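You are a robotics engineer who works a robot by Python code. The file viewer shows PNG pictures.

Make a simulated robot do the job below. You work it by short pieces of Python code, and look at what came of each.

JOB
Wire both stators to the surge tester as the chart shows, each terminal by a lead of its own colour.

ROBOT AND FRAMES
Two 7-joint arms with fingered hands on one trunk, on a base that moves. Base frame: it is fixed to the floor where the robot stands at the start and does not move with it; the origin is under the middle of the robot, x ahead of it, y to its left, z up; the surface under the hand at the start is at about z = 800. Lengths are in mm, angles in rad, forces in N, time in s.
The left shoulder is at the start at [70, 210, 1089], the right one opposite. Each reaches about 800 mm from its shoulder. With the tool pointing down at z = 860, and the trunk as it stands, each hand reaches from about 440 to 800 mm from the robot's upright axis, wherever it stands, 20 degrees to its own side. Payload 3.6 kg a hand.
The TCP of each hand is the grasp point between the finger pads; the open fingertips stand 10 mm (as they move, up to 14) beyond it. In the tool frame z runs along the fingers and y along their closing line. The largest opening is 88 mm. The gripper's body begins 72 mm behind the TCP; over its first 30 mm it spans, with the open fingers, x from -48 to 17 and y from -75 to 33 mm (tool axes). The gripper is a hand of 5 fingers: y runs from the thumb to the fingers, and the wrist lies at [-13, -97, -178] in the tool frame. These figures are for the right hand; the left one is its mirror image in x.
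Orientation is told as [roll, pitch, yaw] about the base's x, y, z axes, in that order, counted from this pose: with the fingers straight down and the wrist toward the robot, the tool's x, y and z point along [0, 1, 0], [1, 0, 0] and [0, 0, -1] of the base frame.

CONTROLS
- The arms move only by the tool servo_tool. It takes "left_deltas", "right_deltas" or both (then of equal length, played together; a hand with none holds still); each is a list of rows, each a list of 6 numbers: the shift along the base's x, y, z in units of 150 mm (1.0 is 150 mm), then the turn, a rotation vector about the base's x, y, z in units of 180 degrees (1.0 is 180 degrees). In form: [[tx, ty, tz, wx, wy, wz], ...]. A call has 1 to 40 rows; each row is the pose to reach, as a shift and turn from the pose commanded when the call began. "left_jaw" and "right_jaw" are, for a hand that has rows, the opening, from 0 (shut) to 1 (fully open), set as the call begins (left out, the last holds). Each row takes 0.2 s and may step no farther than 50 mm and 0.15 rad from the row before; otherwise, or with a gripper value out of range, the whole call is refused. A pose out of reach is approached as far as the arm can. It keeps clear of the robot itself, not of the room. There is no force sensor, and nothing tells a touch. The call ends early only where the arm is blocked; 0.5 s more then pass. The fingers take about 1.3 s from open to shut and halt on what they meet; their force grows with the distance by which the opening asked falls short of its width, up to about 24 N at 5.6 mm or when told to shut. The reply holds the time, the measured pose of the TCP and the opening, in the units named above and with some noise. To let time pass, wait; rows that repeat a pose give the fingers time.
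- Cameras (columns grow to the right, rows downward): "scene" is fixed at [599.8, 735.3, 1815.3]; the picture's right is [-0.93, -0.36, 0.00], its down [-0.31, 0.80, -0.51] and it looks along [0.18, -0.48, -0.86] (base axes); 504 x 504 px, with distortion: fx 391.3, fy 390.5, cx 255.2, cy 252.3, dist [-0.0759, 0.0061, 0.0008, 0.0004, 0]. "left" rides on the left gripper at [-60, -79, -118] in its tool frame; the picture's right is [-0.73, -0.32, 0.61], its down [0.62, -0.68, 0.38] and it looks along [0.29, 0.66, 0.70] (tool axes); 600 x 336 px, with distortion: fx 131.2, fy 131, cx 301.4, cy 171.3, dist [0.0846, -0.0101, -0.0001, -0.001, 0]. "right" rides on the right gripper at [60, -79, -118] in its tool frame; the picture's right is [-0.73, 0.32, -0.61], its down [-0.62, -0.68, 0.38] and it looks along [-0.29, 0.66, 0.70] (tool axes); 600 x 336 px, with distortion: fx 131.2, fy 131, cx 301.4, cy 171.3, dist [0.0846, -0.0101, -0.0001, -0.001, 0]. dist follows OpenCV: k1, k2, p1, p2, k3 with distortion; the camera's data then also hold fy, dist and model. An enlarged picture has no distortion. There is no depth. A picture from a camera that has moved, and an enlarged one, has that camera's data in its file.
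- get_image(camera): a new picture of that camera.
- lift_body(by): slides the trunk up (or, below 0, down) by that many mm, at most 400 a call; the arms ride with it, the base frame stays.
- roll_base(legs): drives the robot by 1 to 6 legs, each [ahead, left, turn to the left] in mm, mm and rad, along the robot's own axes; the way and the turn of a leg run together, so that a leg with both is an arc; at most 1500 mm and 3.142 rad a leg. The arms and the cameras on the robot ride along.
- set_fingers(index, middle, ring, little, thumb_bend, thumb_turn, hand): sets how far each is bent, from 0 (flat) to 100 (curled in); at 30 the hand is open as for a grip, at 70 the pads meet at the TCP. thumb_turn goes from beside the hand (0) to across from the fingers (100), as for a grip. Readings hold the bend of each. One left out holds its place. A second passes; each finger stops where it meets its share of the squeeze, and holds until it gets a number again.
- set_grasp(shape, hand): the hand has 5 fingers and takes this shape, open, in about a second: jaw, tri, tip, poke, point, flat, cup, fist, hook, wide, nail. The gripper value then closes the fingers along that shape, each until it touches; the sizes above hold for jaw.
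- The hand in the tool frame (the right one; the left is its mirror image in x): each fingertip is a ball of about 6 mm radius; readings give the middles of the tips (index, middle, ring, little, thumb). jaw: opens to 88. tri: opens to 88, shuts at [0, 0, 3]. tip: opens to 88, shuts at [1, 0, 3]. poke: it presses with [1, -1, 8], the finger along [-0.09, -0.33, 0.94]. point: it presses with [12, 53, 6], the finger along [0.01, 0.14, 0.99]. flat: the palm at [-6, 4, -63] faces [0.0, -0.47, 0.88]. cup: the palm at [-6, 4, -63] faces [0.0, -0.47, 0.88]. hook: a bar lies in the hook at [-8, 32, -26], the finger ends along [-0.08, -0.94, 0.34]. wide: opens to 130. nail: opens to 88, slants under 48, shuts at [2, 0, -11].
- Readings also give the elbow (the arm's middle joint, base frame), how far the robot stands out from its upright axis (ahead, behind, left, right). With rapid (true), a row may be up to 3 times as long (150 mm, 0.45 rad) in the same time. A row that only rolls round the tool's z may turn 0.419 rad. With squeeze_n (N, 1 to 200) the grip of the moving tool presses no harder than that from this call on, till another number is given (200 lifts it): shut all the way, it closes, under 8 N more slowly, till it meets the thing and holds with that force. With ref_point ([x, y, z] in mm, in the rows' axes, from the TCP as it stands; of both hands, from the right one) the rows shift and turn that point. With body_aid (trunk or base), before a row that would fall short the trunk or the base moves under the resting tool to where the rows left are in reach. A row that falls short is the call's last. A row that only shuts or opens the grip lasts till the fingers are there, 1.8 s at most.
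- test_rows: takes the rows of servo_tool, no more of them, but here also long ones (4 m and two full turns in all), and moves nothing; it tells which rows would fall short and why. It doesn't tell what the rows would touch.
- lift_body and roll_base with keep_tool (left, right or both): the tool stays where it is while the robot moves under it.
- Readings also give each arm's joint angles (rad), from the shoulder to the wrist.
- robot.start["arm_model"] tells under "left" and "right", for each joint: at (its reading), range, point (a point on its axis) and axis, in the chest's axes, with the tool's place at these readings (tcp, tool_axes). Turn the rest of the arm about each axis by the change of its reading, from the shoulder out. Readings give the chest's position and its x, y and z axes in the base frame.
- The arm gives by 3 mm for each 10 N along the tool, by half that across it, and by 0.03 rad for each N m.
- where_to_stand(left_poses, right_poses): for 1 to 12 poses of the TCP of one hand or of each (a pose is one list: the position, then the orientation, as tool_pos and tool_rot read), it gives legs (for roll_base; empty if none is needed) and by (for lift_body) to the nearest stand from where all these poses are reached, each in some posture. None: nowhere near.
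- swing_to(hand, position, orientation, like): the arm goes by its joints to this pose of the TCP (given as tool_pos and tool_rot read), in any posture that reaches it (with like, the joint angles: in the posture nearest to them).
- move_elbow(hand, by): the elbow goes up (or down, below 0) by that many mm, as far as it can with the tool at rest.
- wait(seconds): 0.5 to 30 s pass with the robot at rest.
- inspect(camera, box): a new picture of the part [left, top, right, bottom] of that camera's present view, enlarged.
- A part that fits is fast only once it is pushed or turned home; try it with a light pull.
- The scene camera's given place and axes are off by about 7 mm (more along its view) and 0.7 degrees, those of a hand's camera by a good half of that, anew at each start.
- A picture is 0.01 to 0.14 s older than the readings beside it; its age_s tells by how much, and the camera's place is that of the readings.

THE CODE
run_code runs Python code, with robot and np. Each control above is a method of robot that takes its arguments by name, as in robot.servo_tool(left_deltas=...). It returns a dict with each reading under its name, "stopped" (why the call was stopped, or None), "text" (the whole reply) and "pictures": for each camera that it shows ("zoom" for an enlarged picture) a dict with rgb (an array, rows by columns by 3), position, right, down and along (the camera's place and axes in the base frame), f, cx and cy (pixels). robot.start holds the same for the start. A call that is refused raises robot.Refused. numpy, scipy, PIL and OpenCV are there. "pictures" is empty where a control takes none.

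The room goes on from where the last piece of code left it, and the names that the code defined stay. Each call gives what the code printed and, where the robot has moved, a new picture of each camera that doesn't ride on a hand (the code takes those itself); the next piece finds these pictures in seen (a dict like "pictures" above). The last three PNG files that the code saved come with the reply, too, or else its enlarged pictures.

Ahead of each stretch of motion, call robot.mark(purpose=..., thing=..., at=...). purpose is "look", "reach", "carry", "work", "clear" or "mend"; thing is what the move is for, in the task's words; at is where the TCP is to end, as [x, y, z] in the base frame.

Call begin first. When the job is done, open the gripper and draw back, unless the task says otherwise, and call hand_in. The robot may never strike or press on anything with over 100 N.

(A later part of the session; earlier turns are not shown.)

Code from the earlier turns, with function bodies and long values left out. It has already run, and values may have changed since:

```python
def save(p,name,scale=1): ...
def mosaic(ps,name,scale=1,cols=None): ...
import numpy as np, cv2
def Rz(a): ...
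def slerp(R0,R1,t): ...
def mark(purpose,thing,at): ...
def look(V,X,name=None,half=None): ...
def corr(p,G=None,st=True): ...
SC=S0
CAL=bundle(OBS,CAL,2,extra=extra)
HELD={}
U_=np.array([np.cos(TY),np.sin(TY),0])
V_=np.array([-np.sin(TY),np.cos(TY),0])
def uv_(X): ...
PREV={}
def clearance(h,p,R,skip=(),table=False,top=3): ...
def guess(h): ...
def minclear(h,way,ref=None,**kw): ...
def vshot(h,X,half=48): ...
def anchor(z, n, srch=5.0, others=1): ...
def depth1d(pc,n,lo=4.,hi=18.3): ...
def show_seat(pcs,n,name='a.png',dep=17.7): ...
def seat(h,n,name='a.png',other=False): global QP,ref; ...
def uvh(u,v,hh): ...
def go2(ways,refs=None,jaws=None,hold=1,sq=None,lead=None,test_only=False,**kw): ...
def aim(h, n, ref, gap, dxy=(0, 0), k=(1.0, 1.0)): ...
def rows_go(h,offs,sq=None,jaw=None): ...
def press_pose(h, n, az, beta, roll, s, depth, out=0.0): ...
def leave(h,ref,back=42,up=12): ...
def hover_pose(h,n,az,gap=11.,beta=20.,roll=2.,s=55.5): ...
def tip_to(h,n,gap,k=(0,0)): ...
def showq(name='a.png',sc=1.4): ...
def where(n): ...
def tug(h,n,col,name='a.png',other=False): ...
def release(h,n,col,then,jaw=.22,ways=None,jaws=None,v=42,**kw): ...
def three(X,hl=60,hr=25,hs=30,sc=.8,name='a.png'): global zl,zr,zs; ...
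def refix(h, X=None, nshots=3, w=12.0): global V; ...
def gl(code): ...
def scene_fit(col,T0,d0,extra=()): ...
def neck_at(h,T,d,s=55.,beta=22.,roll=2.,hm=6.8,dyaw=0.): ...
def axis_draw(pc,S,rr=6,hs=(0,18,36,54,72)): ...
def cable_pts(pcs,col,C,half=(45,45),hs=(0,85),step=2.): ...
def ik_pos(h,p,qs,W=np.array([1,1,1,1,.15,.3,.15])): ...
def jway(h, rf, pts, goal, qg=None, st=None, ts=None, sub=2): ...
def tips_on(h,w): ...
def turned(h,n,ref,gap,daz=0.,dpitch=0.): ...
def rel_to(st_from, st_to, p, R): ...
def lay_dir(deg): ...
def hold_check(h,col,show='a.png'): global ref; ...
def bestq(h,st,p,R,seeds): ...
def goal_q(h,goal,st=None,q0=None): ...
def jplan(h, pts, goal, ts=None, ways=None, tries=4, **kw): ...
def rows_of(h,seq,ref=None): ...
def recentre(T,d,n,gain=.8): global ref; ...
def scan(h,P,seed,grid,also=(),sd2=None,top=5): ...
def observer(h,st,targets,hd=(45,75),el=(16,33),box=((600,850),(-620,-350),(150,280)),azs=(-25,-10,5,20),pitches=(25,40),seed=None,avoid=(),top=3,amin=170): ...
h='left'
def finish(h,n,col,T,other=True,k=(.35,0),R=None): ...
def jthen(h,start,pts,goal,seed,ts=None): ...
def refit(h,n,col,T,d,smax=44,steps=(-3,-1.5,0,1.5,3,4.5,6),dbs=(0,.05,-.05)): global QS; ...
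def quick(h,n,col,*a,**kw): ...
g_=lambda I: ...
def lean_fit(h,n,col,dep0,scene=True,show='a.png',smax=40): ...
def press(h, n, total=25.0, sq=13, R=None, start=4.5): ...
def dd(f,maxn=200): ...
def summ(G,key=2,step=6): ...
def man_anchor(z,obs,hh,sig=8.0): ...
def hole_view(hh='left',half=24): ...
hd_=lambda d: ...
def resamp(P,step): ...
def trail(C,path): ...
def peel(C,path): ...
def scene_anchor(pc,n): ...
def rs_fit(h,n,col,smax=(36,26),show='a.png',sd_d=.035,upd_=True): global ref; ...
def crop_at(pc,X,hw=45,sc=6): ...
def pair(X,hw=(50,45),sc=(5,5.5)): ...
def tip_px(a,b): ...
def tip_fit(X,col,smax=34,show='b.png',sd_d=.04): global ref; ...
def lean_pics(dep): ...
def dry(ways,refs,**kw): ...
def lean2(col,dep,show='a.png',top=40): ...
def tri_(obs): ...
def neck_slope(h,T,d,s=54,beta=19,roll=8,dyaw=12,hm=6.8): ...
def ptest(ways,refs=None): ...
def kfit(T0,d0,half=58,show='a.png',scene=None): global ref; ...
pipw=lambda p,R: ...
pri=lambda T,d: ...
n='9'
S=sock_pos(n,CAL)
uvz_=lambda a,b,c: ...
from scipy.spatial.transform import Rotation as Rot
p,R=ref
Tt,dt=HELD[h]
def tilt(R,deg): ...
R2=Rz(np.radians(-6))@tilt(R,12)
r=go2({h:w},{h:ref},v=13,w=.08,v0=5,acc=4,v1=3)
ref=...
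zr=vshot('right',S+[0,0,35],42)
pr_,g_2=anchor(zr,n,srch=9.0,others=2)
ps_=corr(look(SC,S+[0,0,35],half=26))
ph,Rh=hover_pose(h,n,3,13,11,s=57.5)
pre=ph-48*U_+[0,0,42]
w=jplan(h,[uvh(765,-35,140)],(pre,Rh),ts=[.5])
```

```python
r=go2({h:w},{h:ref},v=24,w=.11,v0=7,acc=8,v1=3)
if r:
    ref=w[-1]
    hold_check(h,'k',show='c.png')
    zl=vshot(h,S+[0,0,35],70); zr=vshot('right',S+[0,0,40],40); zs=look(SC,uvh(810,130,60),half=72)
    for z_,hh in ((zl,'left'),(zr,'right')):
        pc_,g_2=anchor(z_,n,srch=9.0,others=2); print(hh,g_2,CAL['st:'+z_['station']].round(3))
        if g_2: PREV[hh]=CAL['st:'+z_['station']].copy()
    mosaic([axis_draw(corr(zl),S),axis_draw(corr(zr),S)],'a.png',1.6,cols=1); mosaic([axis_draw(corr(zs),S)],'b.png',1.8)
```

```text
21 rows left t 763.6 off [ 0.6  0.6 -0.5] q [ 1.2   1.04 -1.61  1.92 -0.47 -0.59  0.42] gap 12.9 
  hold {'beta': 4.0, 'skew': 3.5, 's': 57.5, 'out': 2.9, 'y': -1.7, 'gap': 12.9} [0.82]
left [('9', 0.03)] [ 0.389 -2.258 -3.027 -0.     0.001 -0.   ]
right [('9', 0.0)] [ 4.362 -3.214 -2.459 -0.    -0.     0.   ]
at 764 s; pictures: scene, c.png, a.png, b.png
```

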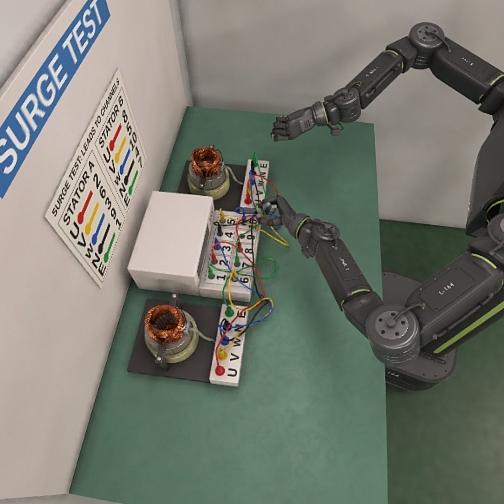

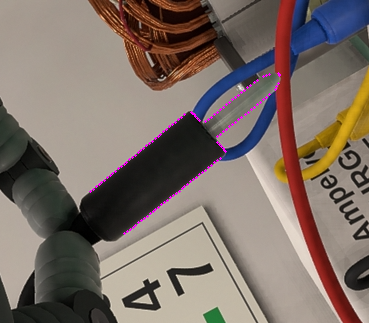

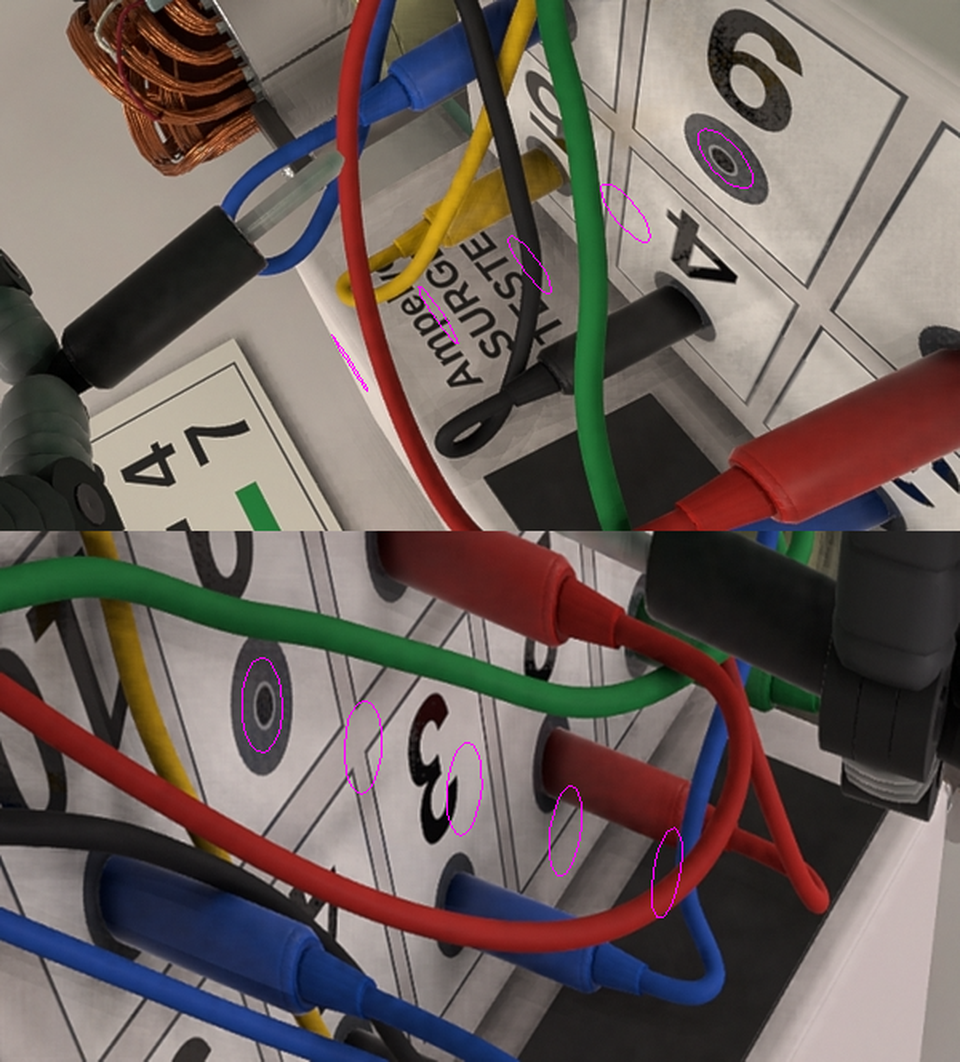

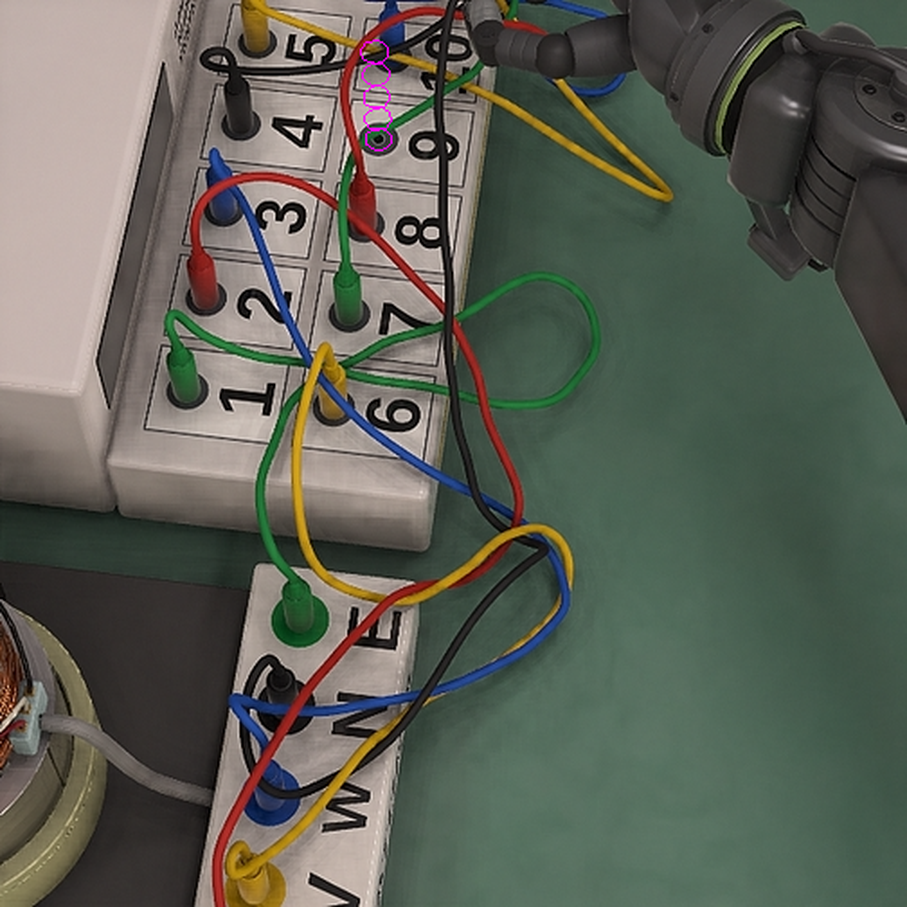

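```python
hold_check(h,'k',None)
kk=(.15,0)
a1=aim(h,n,ref,42,dxy=(1.5*U_)[:2],k=kk); a2=aim(h,n,ref,12,k=kk)
print(tips_on(h,[ref,a1,a2]),minclear(h,[a1,a2],ref,skip=(n,)))
r=go2({h:[a1,a2]},{h:ref},v=12,w=.1,v0=5,acc=5,v1=3,blend=6)
if r:
    ref=a2
    hold_check(h,'k',None)
    T,d,q=quick(h,n,'k',wide=2,smax=44); showq('b.png')
    three(S+[0,0,30],60,28,30)
```

```text
hold {'beta': 4.4, 'skew': 3.7, 's': 57.5, 'out': 2.9, 'y': -1.7, 'gap': 12.9} [0.82]
[[812.0, -30.0, 120.0], [865.0, -23.0, 103.0], [864.0, -23.0, 73.0]] ((20.5, 'tip_', '8', 6), 7)
10 rows left t 765.7 off [ 0.3  0.1 -1.6] q [ 1.03  0.92 -1.46  1.61 -0.75 -0.42  0.61] gap 12.9 
  hold {'beta': 1.6, 'skew': 1.7, 's': 57.3, 'out': 2.9, 'y': -1.7, 'gap': 12.9} [0.58]
  t 765.7 beta 4.2 skew 3.8 s 57.8 out 4.9 y -0.5 gap 12.9 | tip-socket u,v,z [ 3.21 -0.27 11.02] top leans [5.8 5.9] q [0.48 0.6 ] sd [0.23 0.1  0.09] [[('9', 0.02)], [('9', 0.0)]] 1.8+1.8s
at 766 s; pictures: scene, b.png, a.png
```

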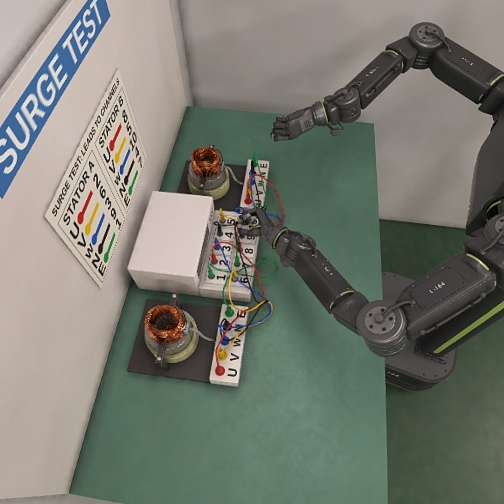

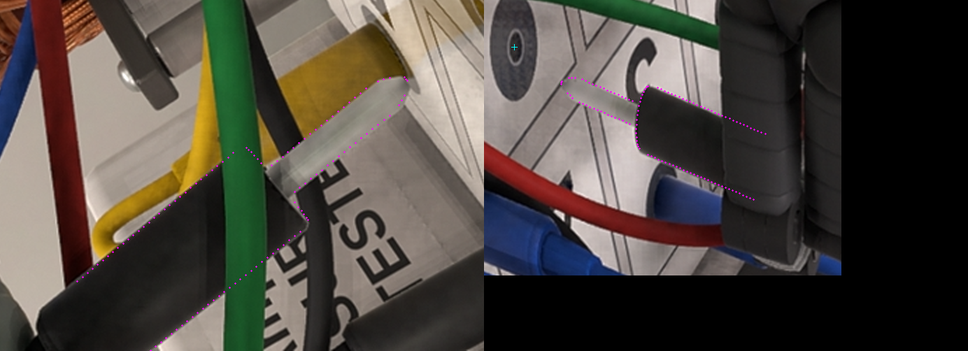

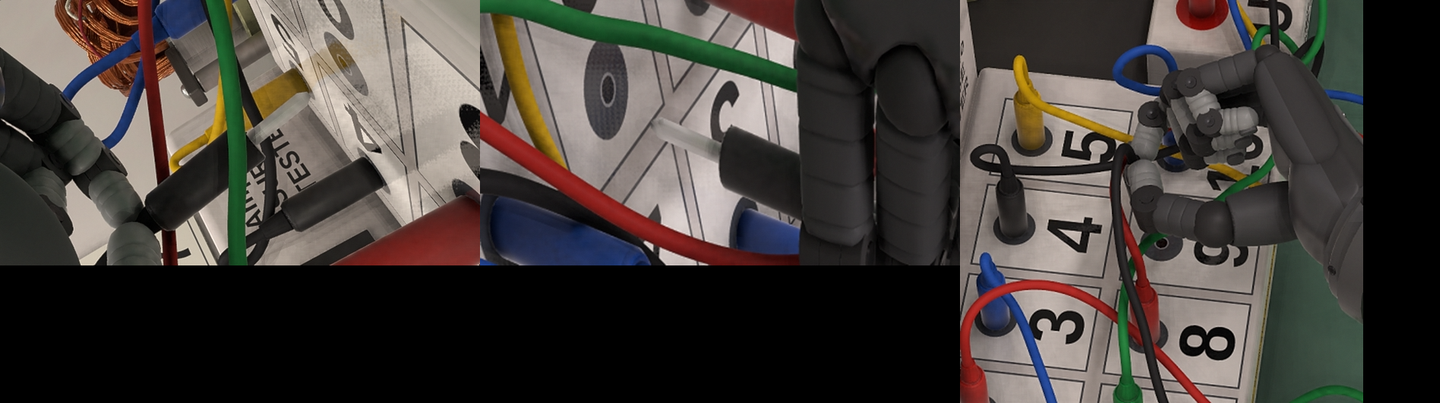

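```python
a=aim(h,n,ref,-22,k=(.2,.7)); print(clearance(h,a[0],a[1],skip=(n,)))
tip_to(h,n,2.6,k=(.2,.7))
T,d,q=quick(h,n,'k',wide=1,smax=44); showq('b.png')
z,pc=hole_view(half=28); zr=vshot('right',S+[0,0,10],16)
mosaic([axis_draw(pc,S,rr=2,hs=(0,)),zr],'a.png',1.5,cols=1)
```

```text
[(7.5, 'tip_', '8'), (7.8, 'tip_', '8'), (9.2, 'ipip', '10')]
3 rows left t 766.6 off [-1.5 -1.   1.7] q [ 1.05  0.91 -1.51  1.62 -0.7  -0.46  0.52] gap 12.9 
  t 766.6 beta 4.9 skew 4.2 s 57.9 out 5.3 y -0.2 gap 12.9 | tip-socket u,v,z [-0.59 -1.3   2.8 ] top leans [4.1 2.5] q [0.52 0.33] sd [0.28 0.12 0.07] [[('9', 0.01)], [('9', 0.0)]] 1.9+0.8s
  refit beta 3.9 skew 3.5 s 57.8 out 5.9 y 0.3 gap 12.9 | tip-socket [-0.91 -1.03  2.87] leans [5.1 1.8] q [0.52 0.36]
(array([355.53525202, 139.32021819]), 0.8549444079399109, 63, np.float64(1.0051012995387603), np.float64(0.4315121663585718)) [[355.4 138.7]]
at 767 s; pictures: scene, b.png, a.png
```

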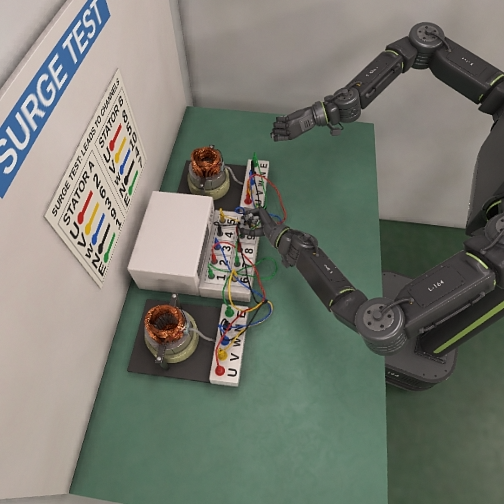

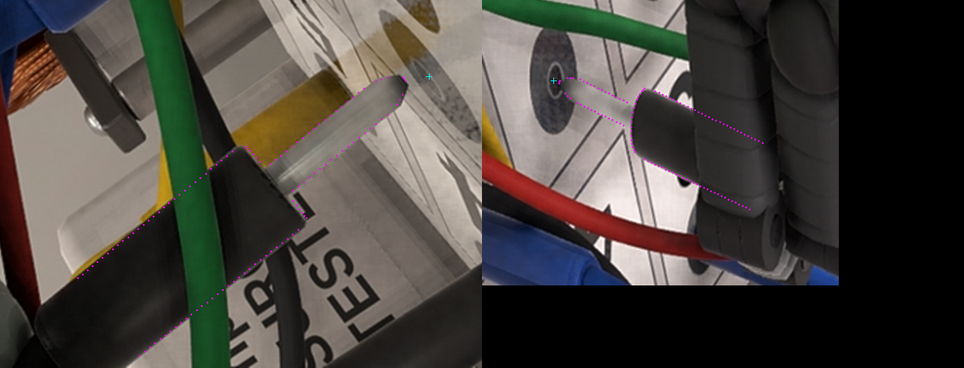

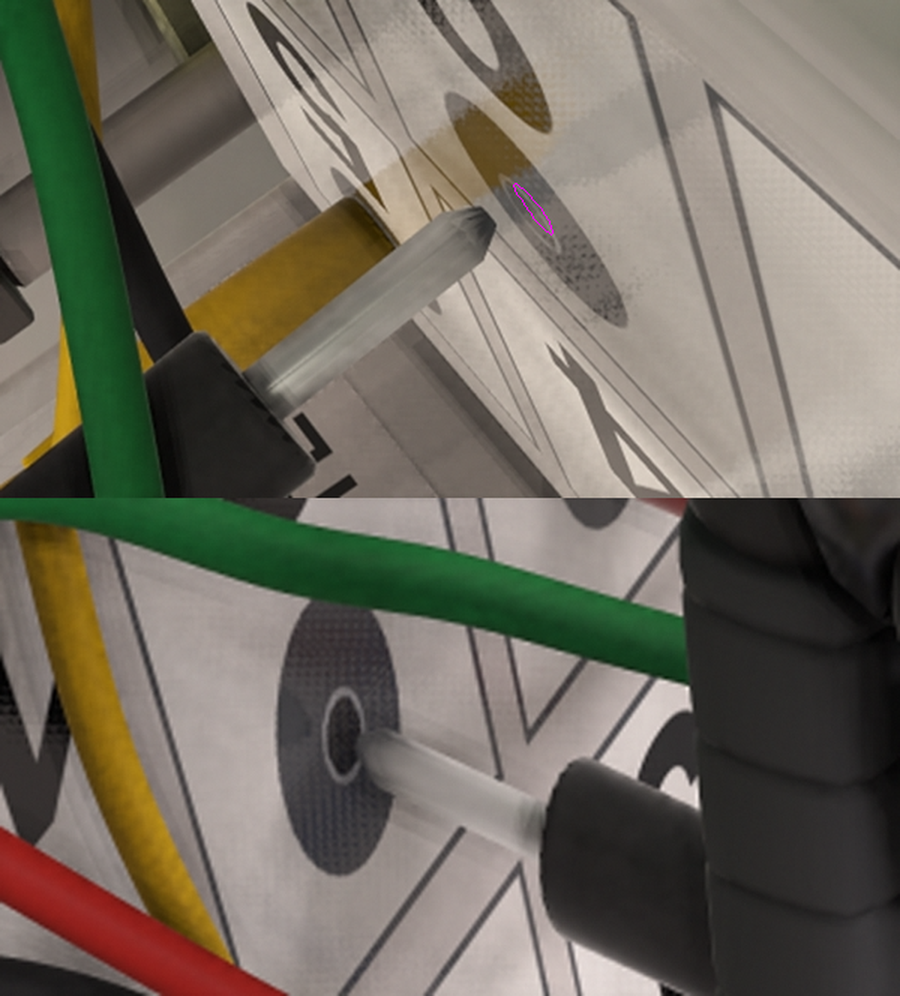

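```python
mark('work','black plug into '+where(n),ref[0]-[0,0,22])
e=.7*U_+1.15*V_
m=rows_go(h,[e+[0,0,-1.2],e+[0,0,-3.5],e+[0,0,-6.0]])
hold_check(h,'k',None); L=lean2('k',3.0,show='b.png')
z,pc=hole_view(half=28); zr=vshot('right',S+[0,0,10],16)
mosaic([axis_draw(pc,S,rr=2,hs=(0,)),zr],'a.png',1.5,cols=1)
```

```text
t 767.9 asked [ 0.4  1.3 -6. ] moved [ 1.6  0.7 -6.9] thumb [-1.4, -7.9, -12.3] gap 12.9 
  hold {'beta': 1.1, 'skew': 1.6, 's': 57.6, 'out': 3.2, 'y': -1.6, 'gap': 12.9} [0.47]
  lean u,v deg [5.2 1.4] q [0.52, 0.61] depth (right) 3.3
None [[355.  127.6]]
at 768 s; pictures: scene, b.png, a.png
```

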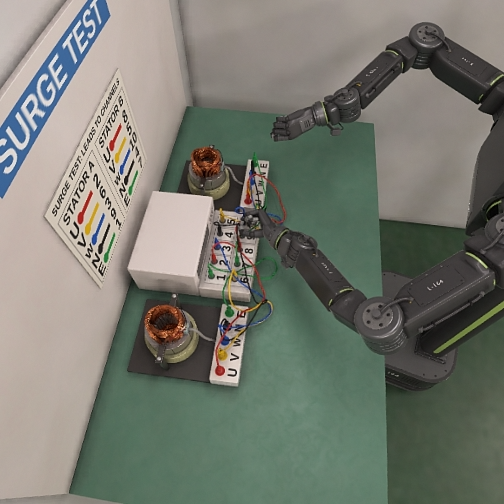

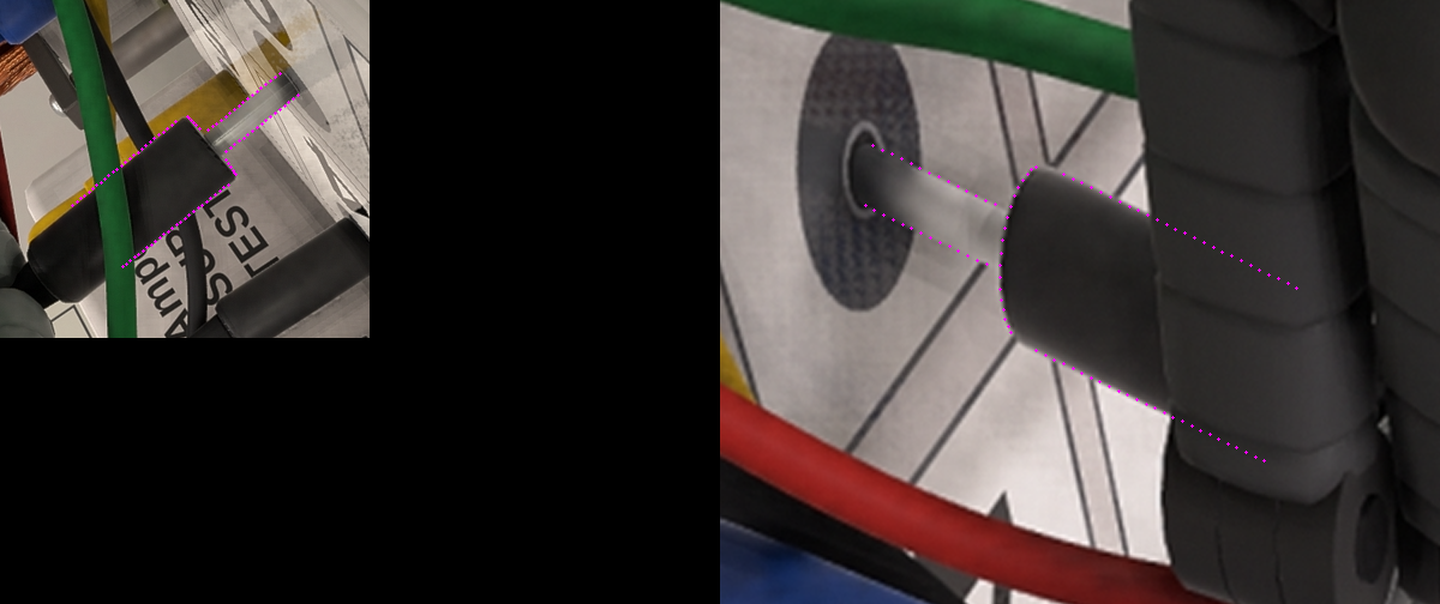

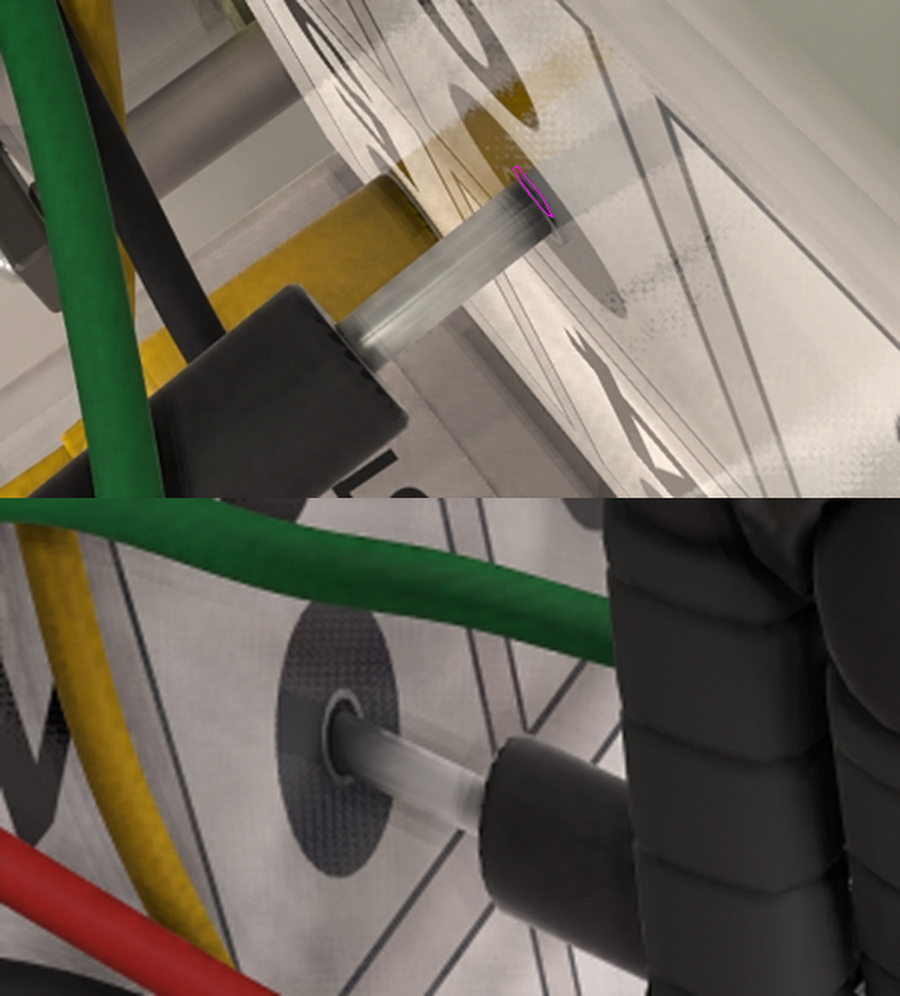

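```python
e=-4.2*U_-1.2*V_
m=rows_go(h,[e*.5+[0,0,-.8],e+[0,0,-1.8]])
hold_check(h,'k',None); L=lean2('k',4.8,show='b.png')
if np.degrees(np.linalg.norm(L))<4:
    e=-50*(L[0]*U_+L[1]*V_)*.8+.5*U_
    m=rows_go(h,[e+[0,0,-2.2],e+[0,0,-5.5],e+[0,0,-9.0]],sq=13)
    sh=9.0+m[2]; print('short',round(sh,1))
    if sh<4.2:
        k=13.0
        m=rows_go(h,[[0,0,-.3*k],[0,0,-.65*k],[0,0,-k],[0,0,-k]]); CM['short']=sh+k+m[2]; print('short',CM['short'])
        D=seat(h,n,other=True); mosaic(show_seat(QP,n,None),'a.png',.9)
```

```text
t 768.9 asked [-3.8 -2.2 -1.8] moved [-4.1 -3.1 -1.7] thumb [-1.4, -7.9, -12.3] gap 12.9 
  hold {'beta': 6.3, 'skew': 0.5, 's': 57.8, 'out': 2.4, 'y': -1.7, 'gap': 12.9} [0.55]
  lean u,v deg [1.  0.3] q [0.63, 0.54] depth (right) 4.4
  t 769.9 asked [-0.2 -0.2 -9. ] moved [-1.4 -0.  -7.6] thumb [-1.4, -7.9, -12.3] gap 13.2 
short 1.4
  t 770.9 asked [  0.   0. -13.] moved [ 2.4  0.  -8.4] thumb [0.2, -7.8, -13.0] gap 13.1 
short 6.0
  depth [[(16.65, 4.28), (16.05, 0.33), (15.85, 0.32)], [(17.25, 1.8), (14.45, 0.4), (15.65, 0.39)]] [[], [('9', 0.02)]] pinch-socket u,v,z [-3.6  2.  38. ] gap 13.1
at 771 s; pictures: scene, b.png, a.png
```

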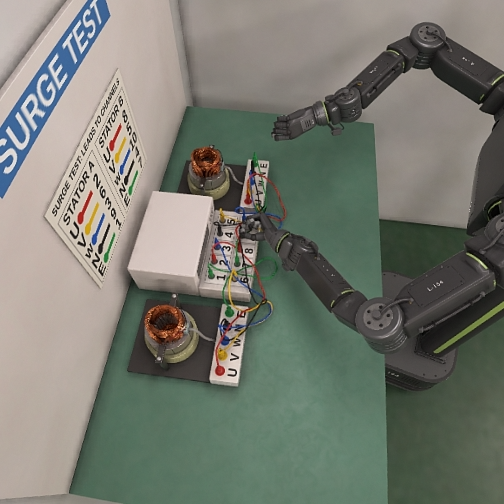

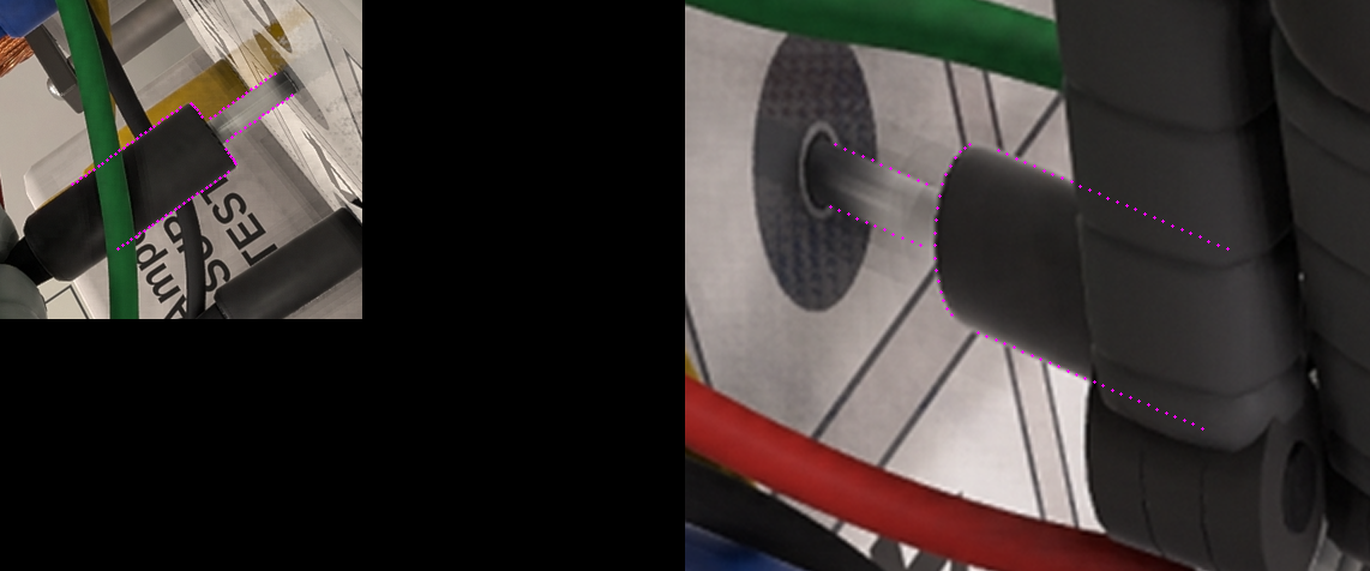

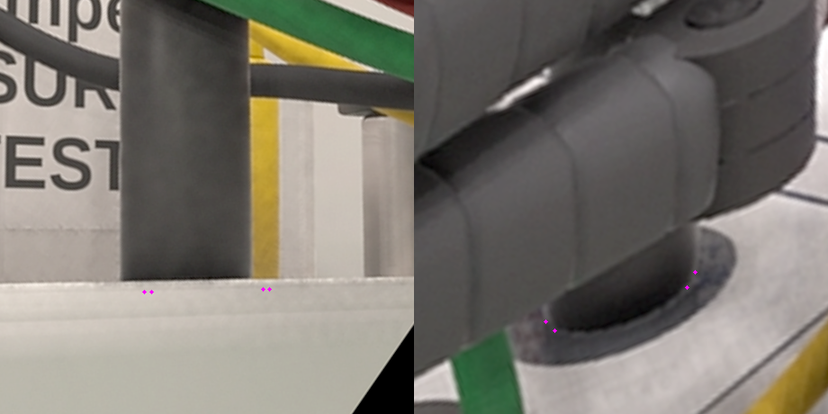

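```python
CM['short']=6.5
tug(h,n,'k',other=True)
zr=vshot('right',S+[0,0,4],10); save(zr,'b.png',1.5)
```

```text
t 771.8 asked [0.  0.  9.5] moved [-1.4  0.7  2.7] thumb [-1.5, -7.7, -12.3] gap 12.6 
  depth [[(16.0, 4.12), (17.15, 0.45), (14.5, 0.43)], [(17.35, 1.77), (14.95, 0.33), (14.8, 0.33)]] [[], [('9', 0.05)]] pinch-socket u,v,z [-3.7  1.6 40.5] gap 12.6
at 772 s; pictures: scene, a.png, b.png
```

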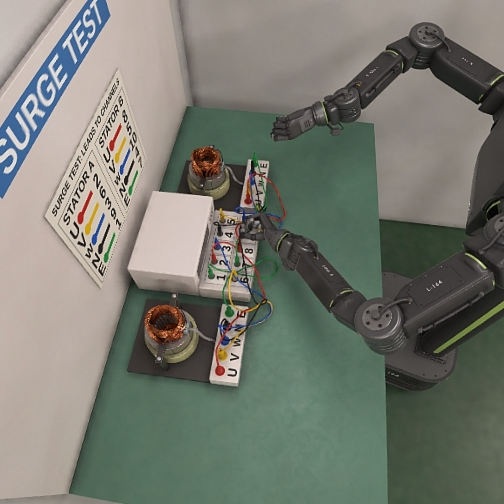

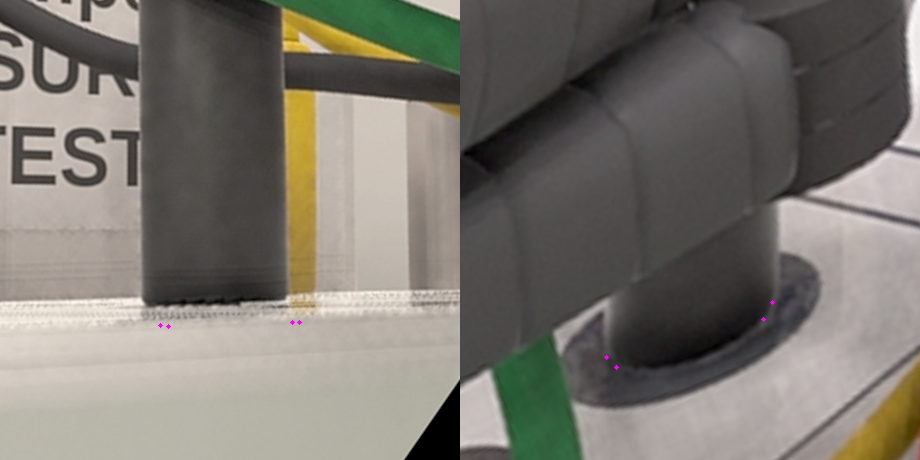

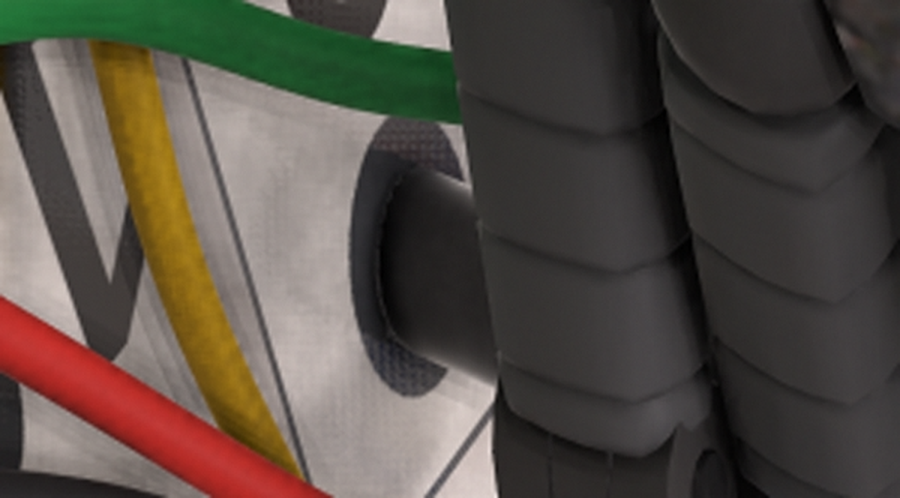

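```python
ref=guess(h)
Re=hover_pose(h,'6',12,10,22)[1]
then=[(uvh(760,-5,160),slerp(ref[1],Re,.5)),(uvh(690,60,215),Re)]
print(minclear(h,leave(h,ref,42,25)+then,ref,skip=(n,)))
r=release(h,n,'k',then,jaw=.22)
save(look(SC,uvh(850,20,60),half=135),'a.png',2.0)
pl=robot.get_image(camera='left')['pictures']['left']; prr=robot.get_image(camera='right')['pictures']['right']
mosaic([pl,prr],'b.png',1.6,cols=1)
dd(show_seat); dd(depth1d)
```

```text
((17.1, 'tip_', '8', 0), 20)
  t 772.5 asked [ 0.   0.  -1.5] moved [ 0.5  2.1 -1.1] thumb [-1.8, -14.5, -10.8] gap 28.6 
10 rows left hand would fall short: row 9, 10 (row 9: joint 4 at its end (1 is at the shoulder); short by 6.0 mm and 0.0 rad; the last pose is in reach with the trunk moved by 50.0 mm; with body_aid the robot looks for a place from which the rows are in reach) {'left': {'err': 7.3, 'margin': 0.0, 'end': 0.0, 'elbow_min': 1057, 'q': [1.09, 1.47, -1.48, 2.51, -0.12, -0.85, 0.26]}}

 sock_pos + NULL n CAL (2) =>S build_list:0 =>ims 
 pcs get_iter for_iter =>pc 
 pc 'f' [] S, pc 'position' [] - pc 'along' [] @ / =>sc pj + NULL pc, S build_list:0 (0, 0, 8) list_extend + (2) =>u unit + NULL pj + NULL pc, S UP + (2) pj + NULL pc, S (2) - (1) =>up 12 sc / =>k np .array up 1 [] unary_negative up 0 [] build_list:2 up 0 [] unary_negative up 1 [] unary_negative build_list:2 build_list:2 (1) k * =>A np .c_ A np .array 230 230 build_list:2 (1) A, u @ - build_tuple:2 [] =>M 
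 cv2 .warpAffine pc 'rgb' [] M (460, 460) cv2 .INTER_CUBIC ('flags',) (4) =>I 255 I 255.0 / 0.7 ** * .astype np .uint8 (1) =>I, pc 'position' [] S - =>c np .arctan2 c 1 [] c 0 [] (2) =>a0 
 a0 np .radians build_list:0 (-80, -60, 60, 80) list_extend (1) + get_iter for_iter =>a 
 A pj + NULL pc, S 5.8 np .cos a (1) * 5.8 np .sin a (1) * 18 dep - build_list:3 + (2) @ M None None build_slice:2 2 build_tuple:2 [] + =>w cv2 .circle I int + NULL round + NULL w 0 [] (1) (1) int + NULL round + NULL w 1 [] (1) (1) build_tuple:2 2 (255, 0, 255) -1 (5) jump_backward 
 end_for 
 ims .append I (1) jump_backward 
 end_for 
 name to_bool pop_jump_if_false mosaic + NULL ims, name (2) 
 ims return_value

 make_cell 
 sock_pos + NULL n CAL (2) =>S, pc 'position' [] S - =>c np .arctan2 c 1 [] c 0 [] (2) np .radians np .arange -55 56 4.0 (3) (1) + =>a np .stack np .cos a (1) np .sin a (1) 0 a * build_list:3 1 (2) =>C feat + NULL pc (1) =>F np .arange lo 1 - hi 1 + 0.05 (3) =>D 
 pj + NULL pc, S CM 'rb' [] 0.1 - C None [] * + 18 D - None None build_slice:2 None None build_tuple:3 [] UP * + (2) .astype np .float32 (1) =>P cv2 .remap F, P (Ellipsis, 0) [] P (Ellipsis, 1) [] cv2 .INTER_LINEAR cv2 .BORDER_REPLICATE ('borderMode',) (5) =>Vv, Vv (Ellipsis, 3) copy copy [] 2 *= swap swap => 
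 gaussian_filter1d + NULL Vv 3 0 1 ('axis', 'order') (4) =>G np .linalg .norm np .median G 1 ('axis',) (2) 1 ('axis',) (2) 20 * =>g D, lo >= D, hi <= & =>ok 
 range + NULL 1 len + NULL D (1) 1 - (2) get_iter i swap build_list:0 swap get_iter for_iter =>i, ok i [] to_bool pop_jump_if_true jump_backward g i [] g i 1 - [] bool(>) pop_jump_if_true jump_backward g i [] g i 1 + [] bool(>=) pop_jump_if_true jump_backward i list_append jump_backward end_for =>pk =>i pk .sort g build_tuple:1 <code object <lambda> at 0x7fb1e5c1b210, file "<string>", line 10> make_function set_function_attribute ('key',) (1) pk None 3 binary_slice get_iter i swap build_list:0 swap get_iter for_iter =>i round + NULL float + NULL D, i [] (1) 2 (2) round + NULL float + NULL g i [] (1) 2 (2) build_tuple:2 list_append jump_backward end_for swap =>i return_value 
 swap 
 swap =>i reraise 
 swap 
 swap =>i reraise
at 773 s; pictures: scene, a.png, b.png
```

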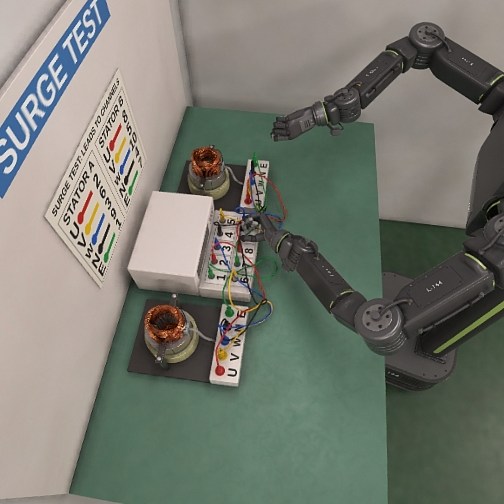

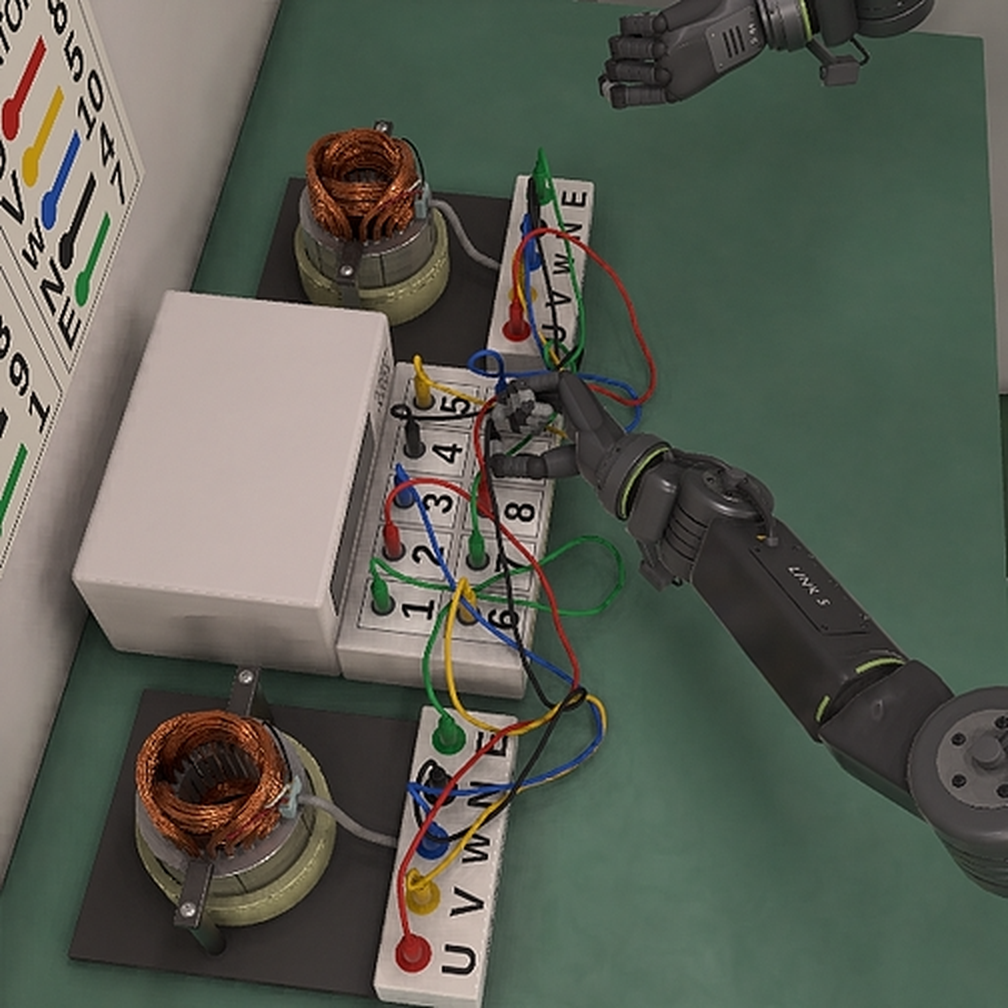

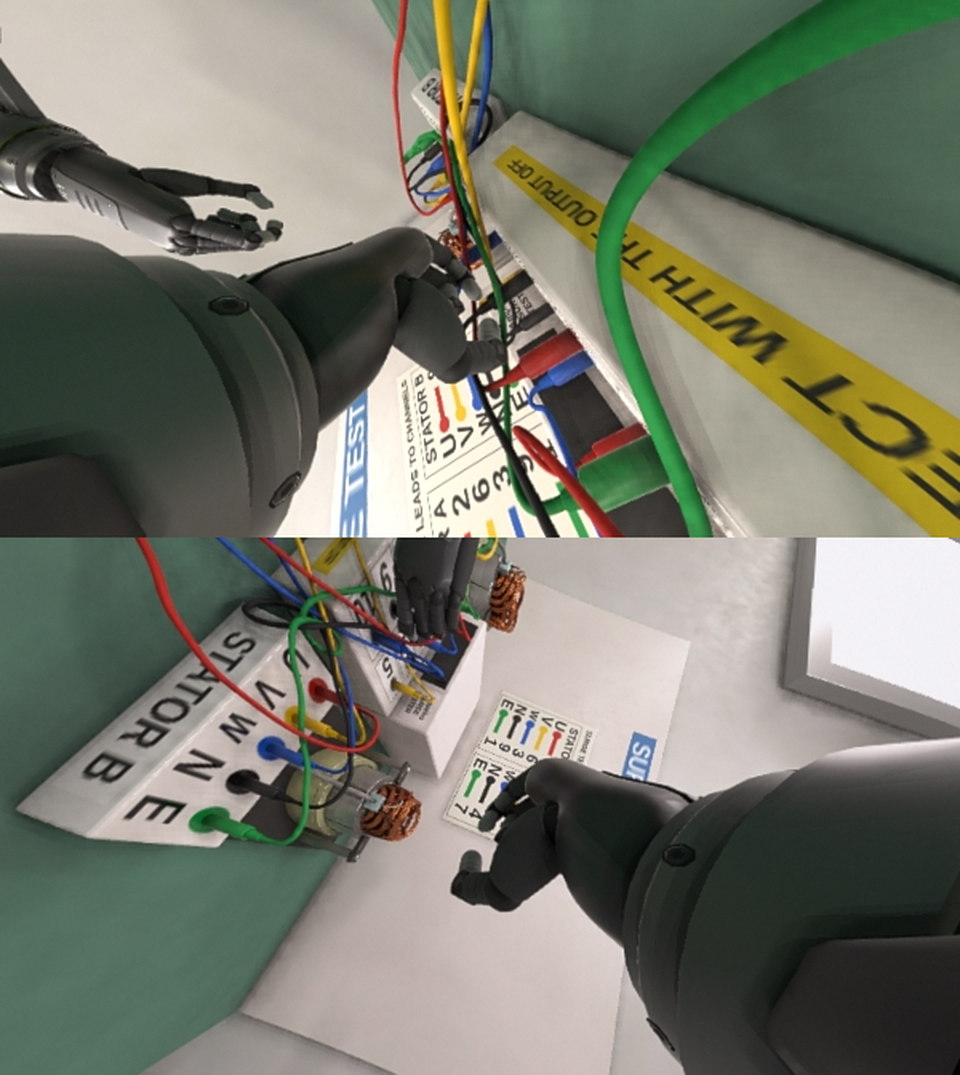

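```python
ref=guess(h)
Re=hover_pose(h,'6',14,10,22)[1]
w=leave(h,ref,42,25)+[(uvh(775,5,165),slerp(ref[1],Re,.5)),(uvh(745,95,225),Re)]
print(minclear(h,w,ref,skip=(n,)))
mark('clear','black plug in '+where(n),w[-1][0])
r=go2({h:w},{h:ref},v=40,w=.13,v0=6,v1=5)
save(look(SC,uvh(850,20,60),half=135),'a.png',2.0)
pl=robot.get_image(camera='left')['pictures']['left']; prr=robot.get_image(camera='right')['pictures']['right']
mosaic([pl,prr],'b.png',1.6,cols=1)
```

```text
((14.7, 'tip_', '8', 0), 20)
10 rows left t 774.9 off [-2.4 -4.5 -1.2] q [ 1.24  1.5  -1.53  2.37 -0.01 -0.69  0.22] gap 32.0
at 775 s; pictures: scene, a.png, b.png
```

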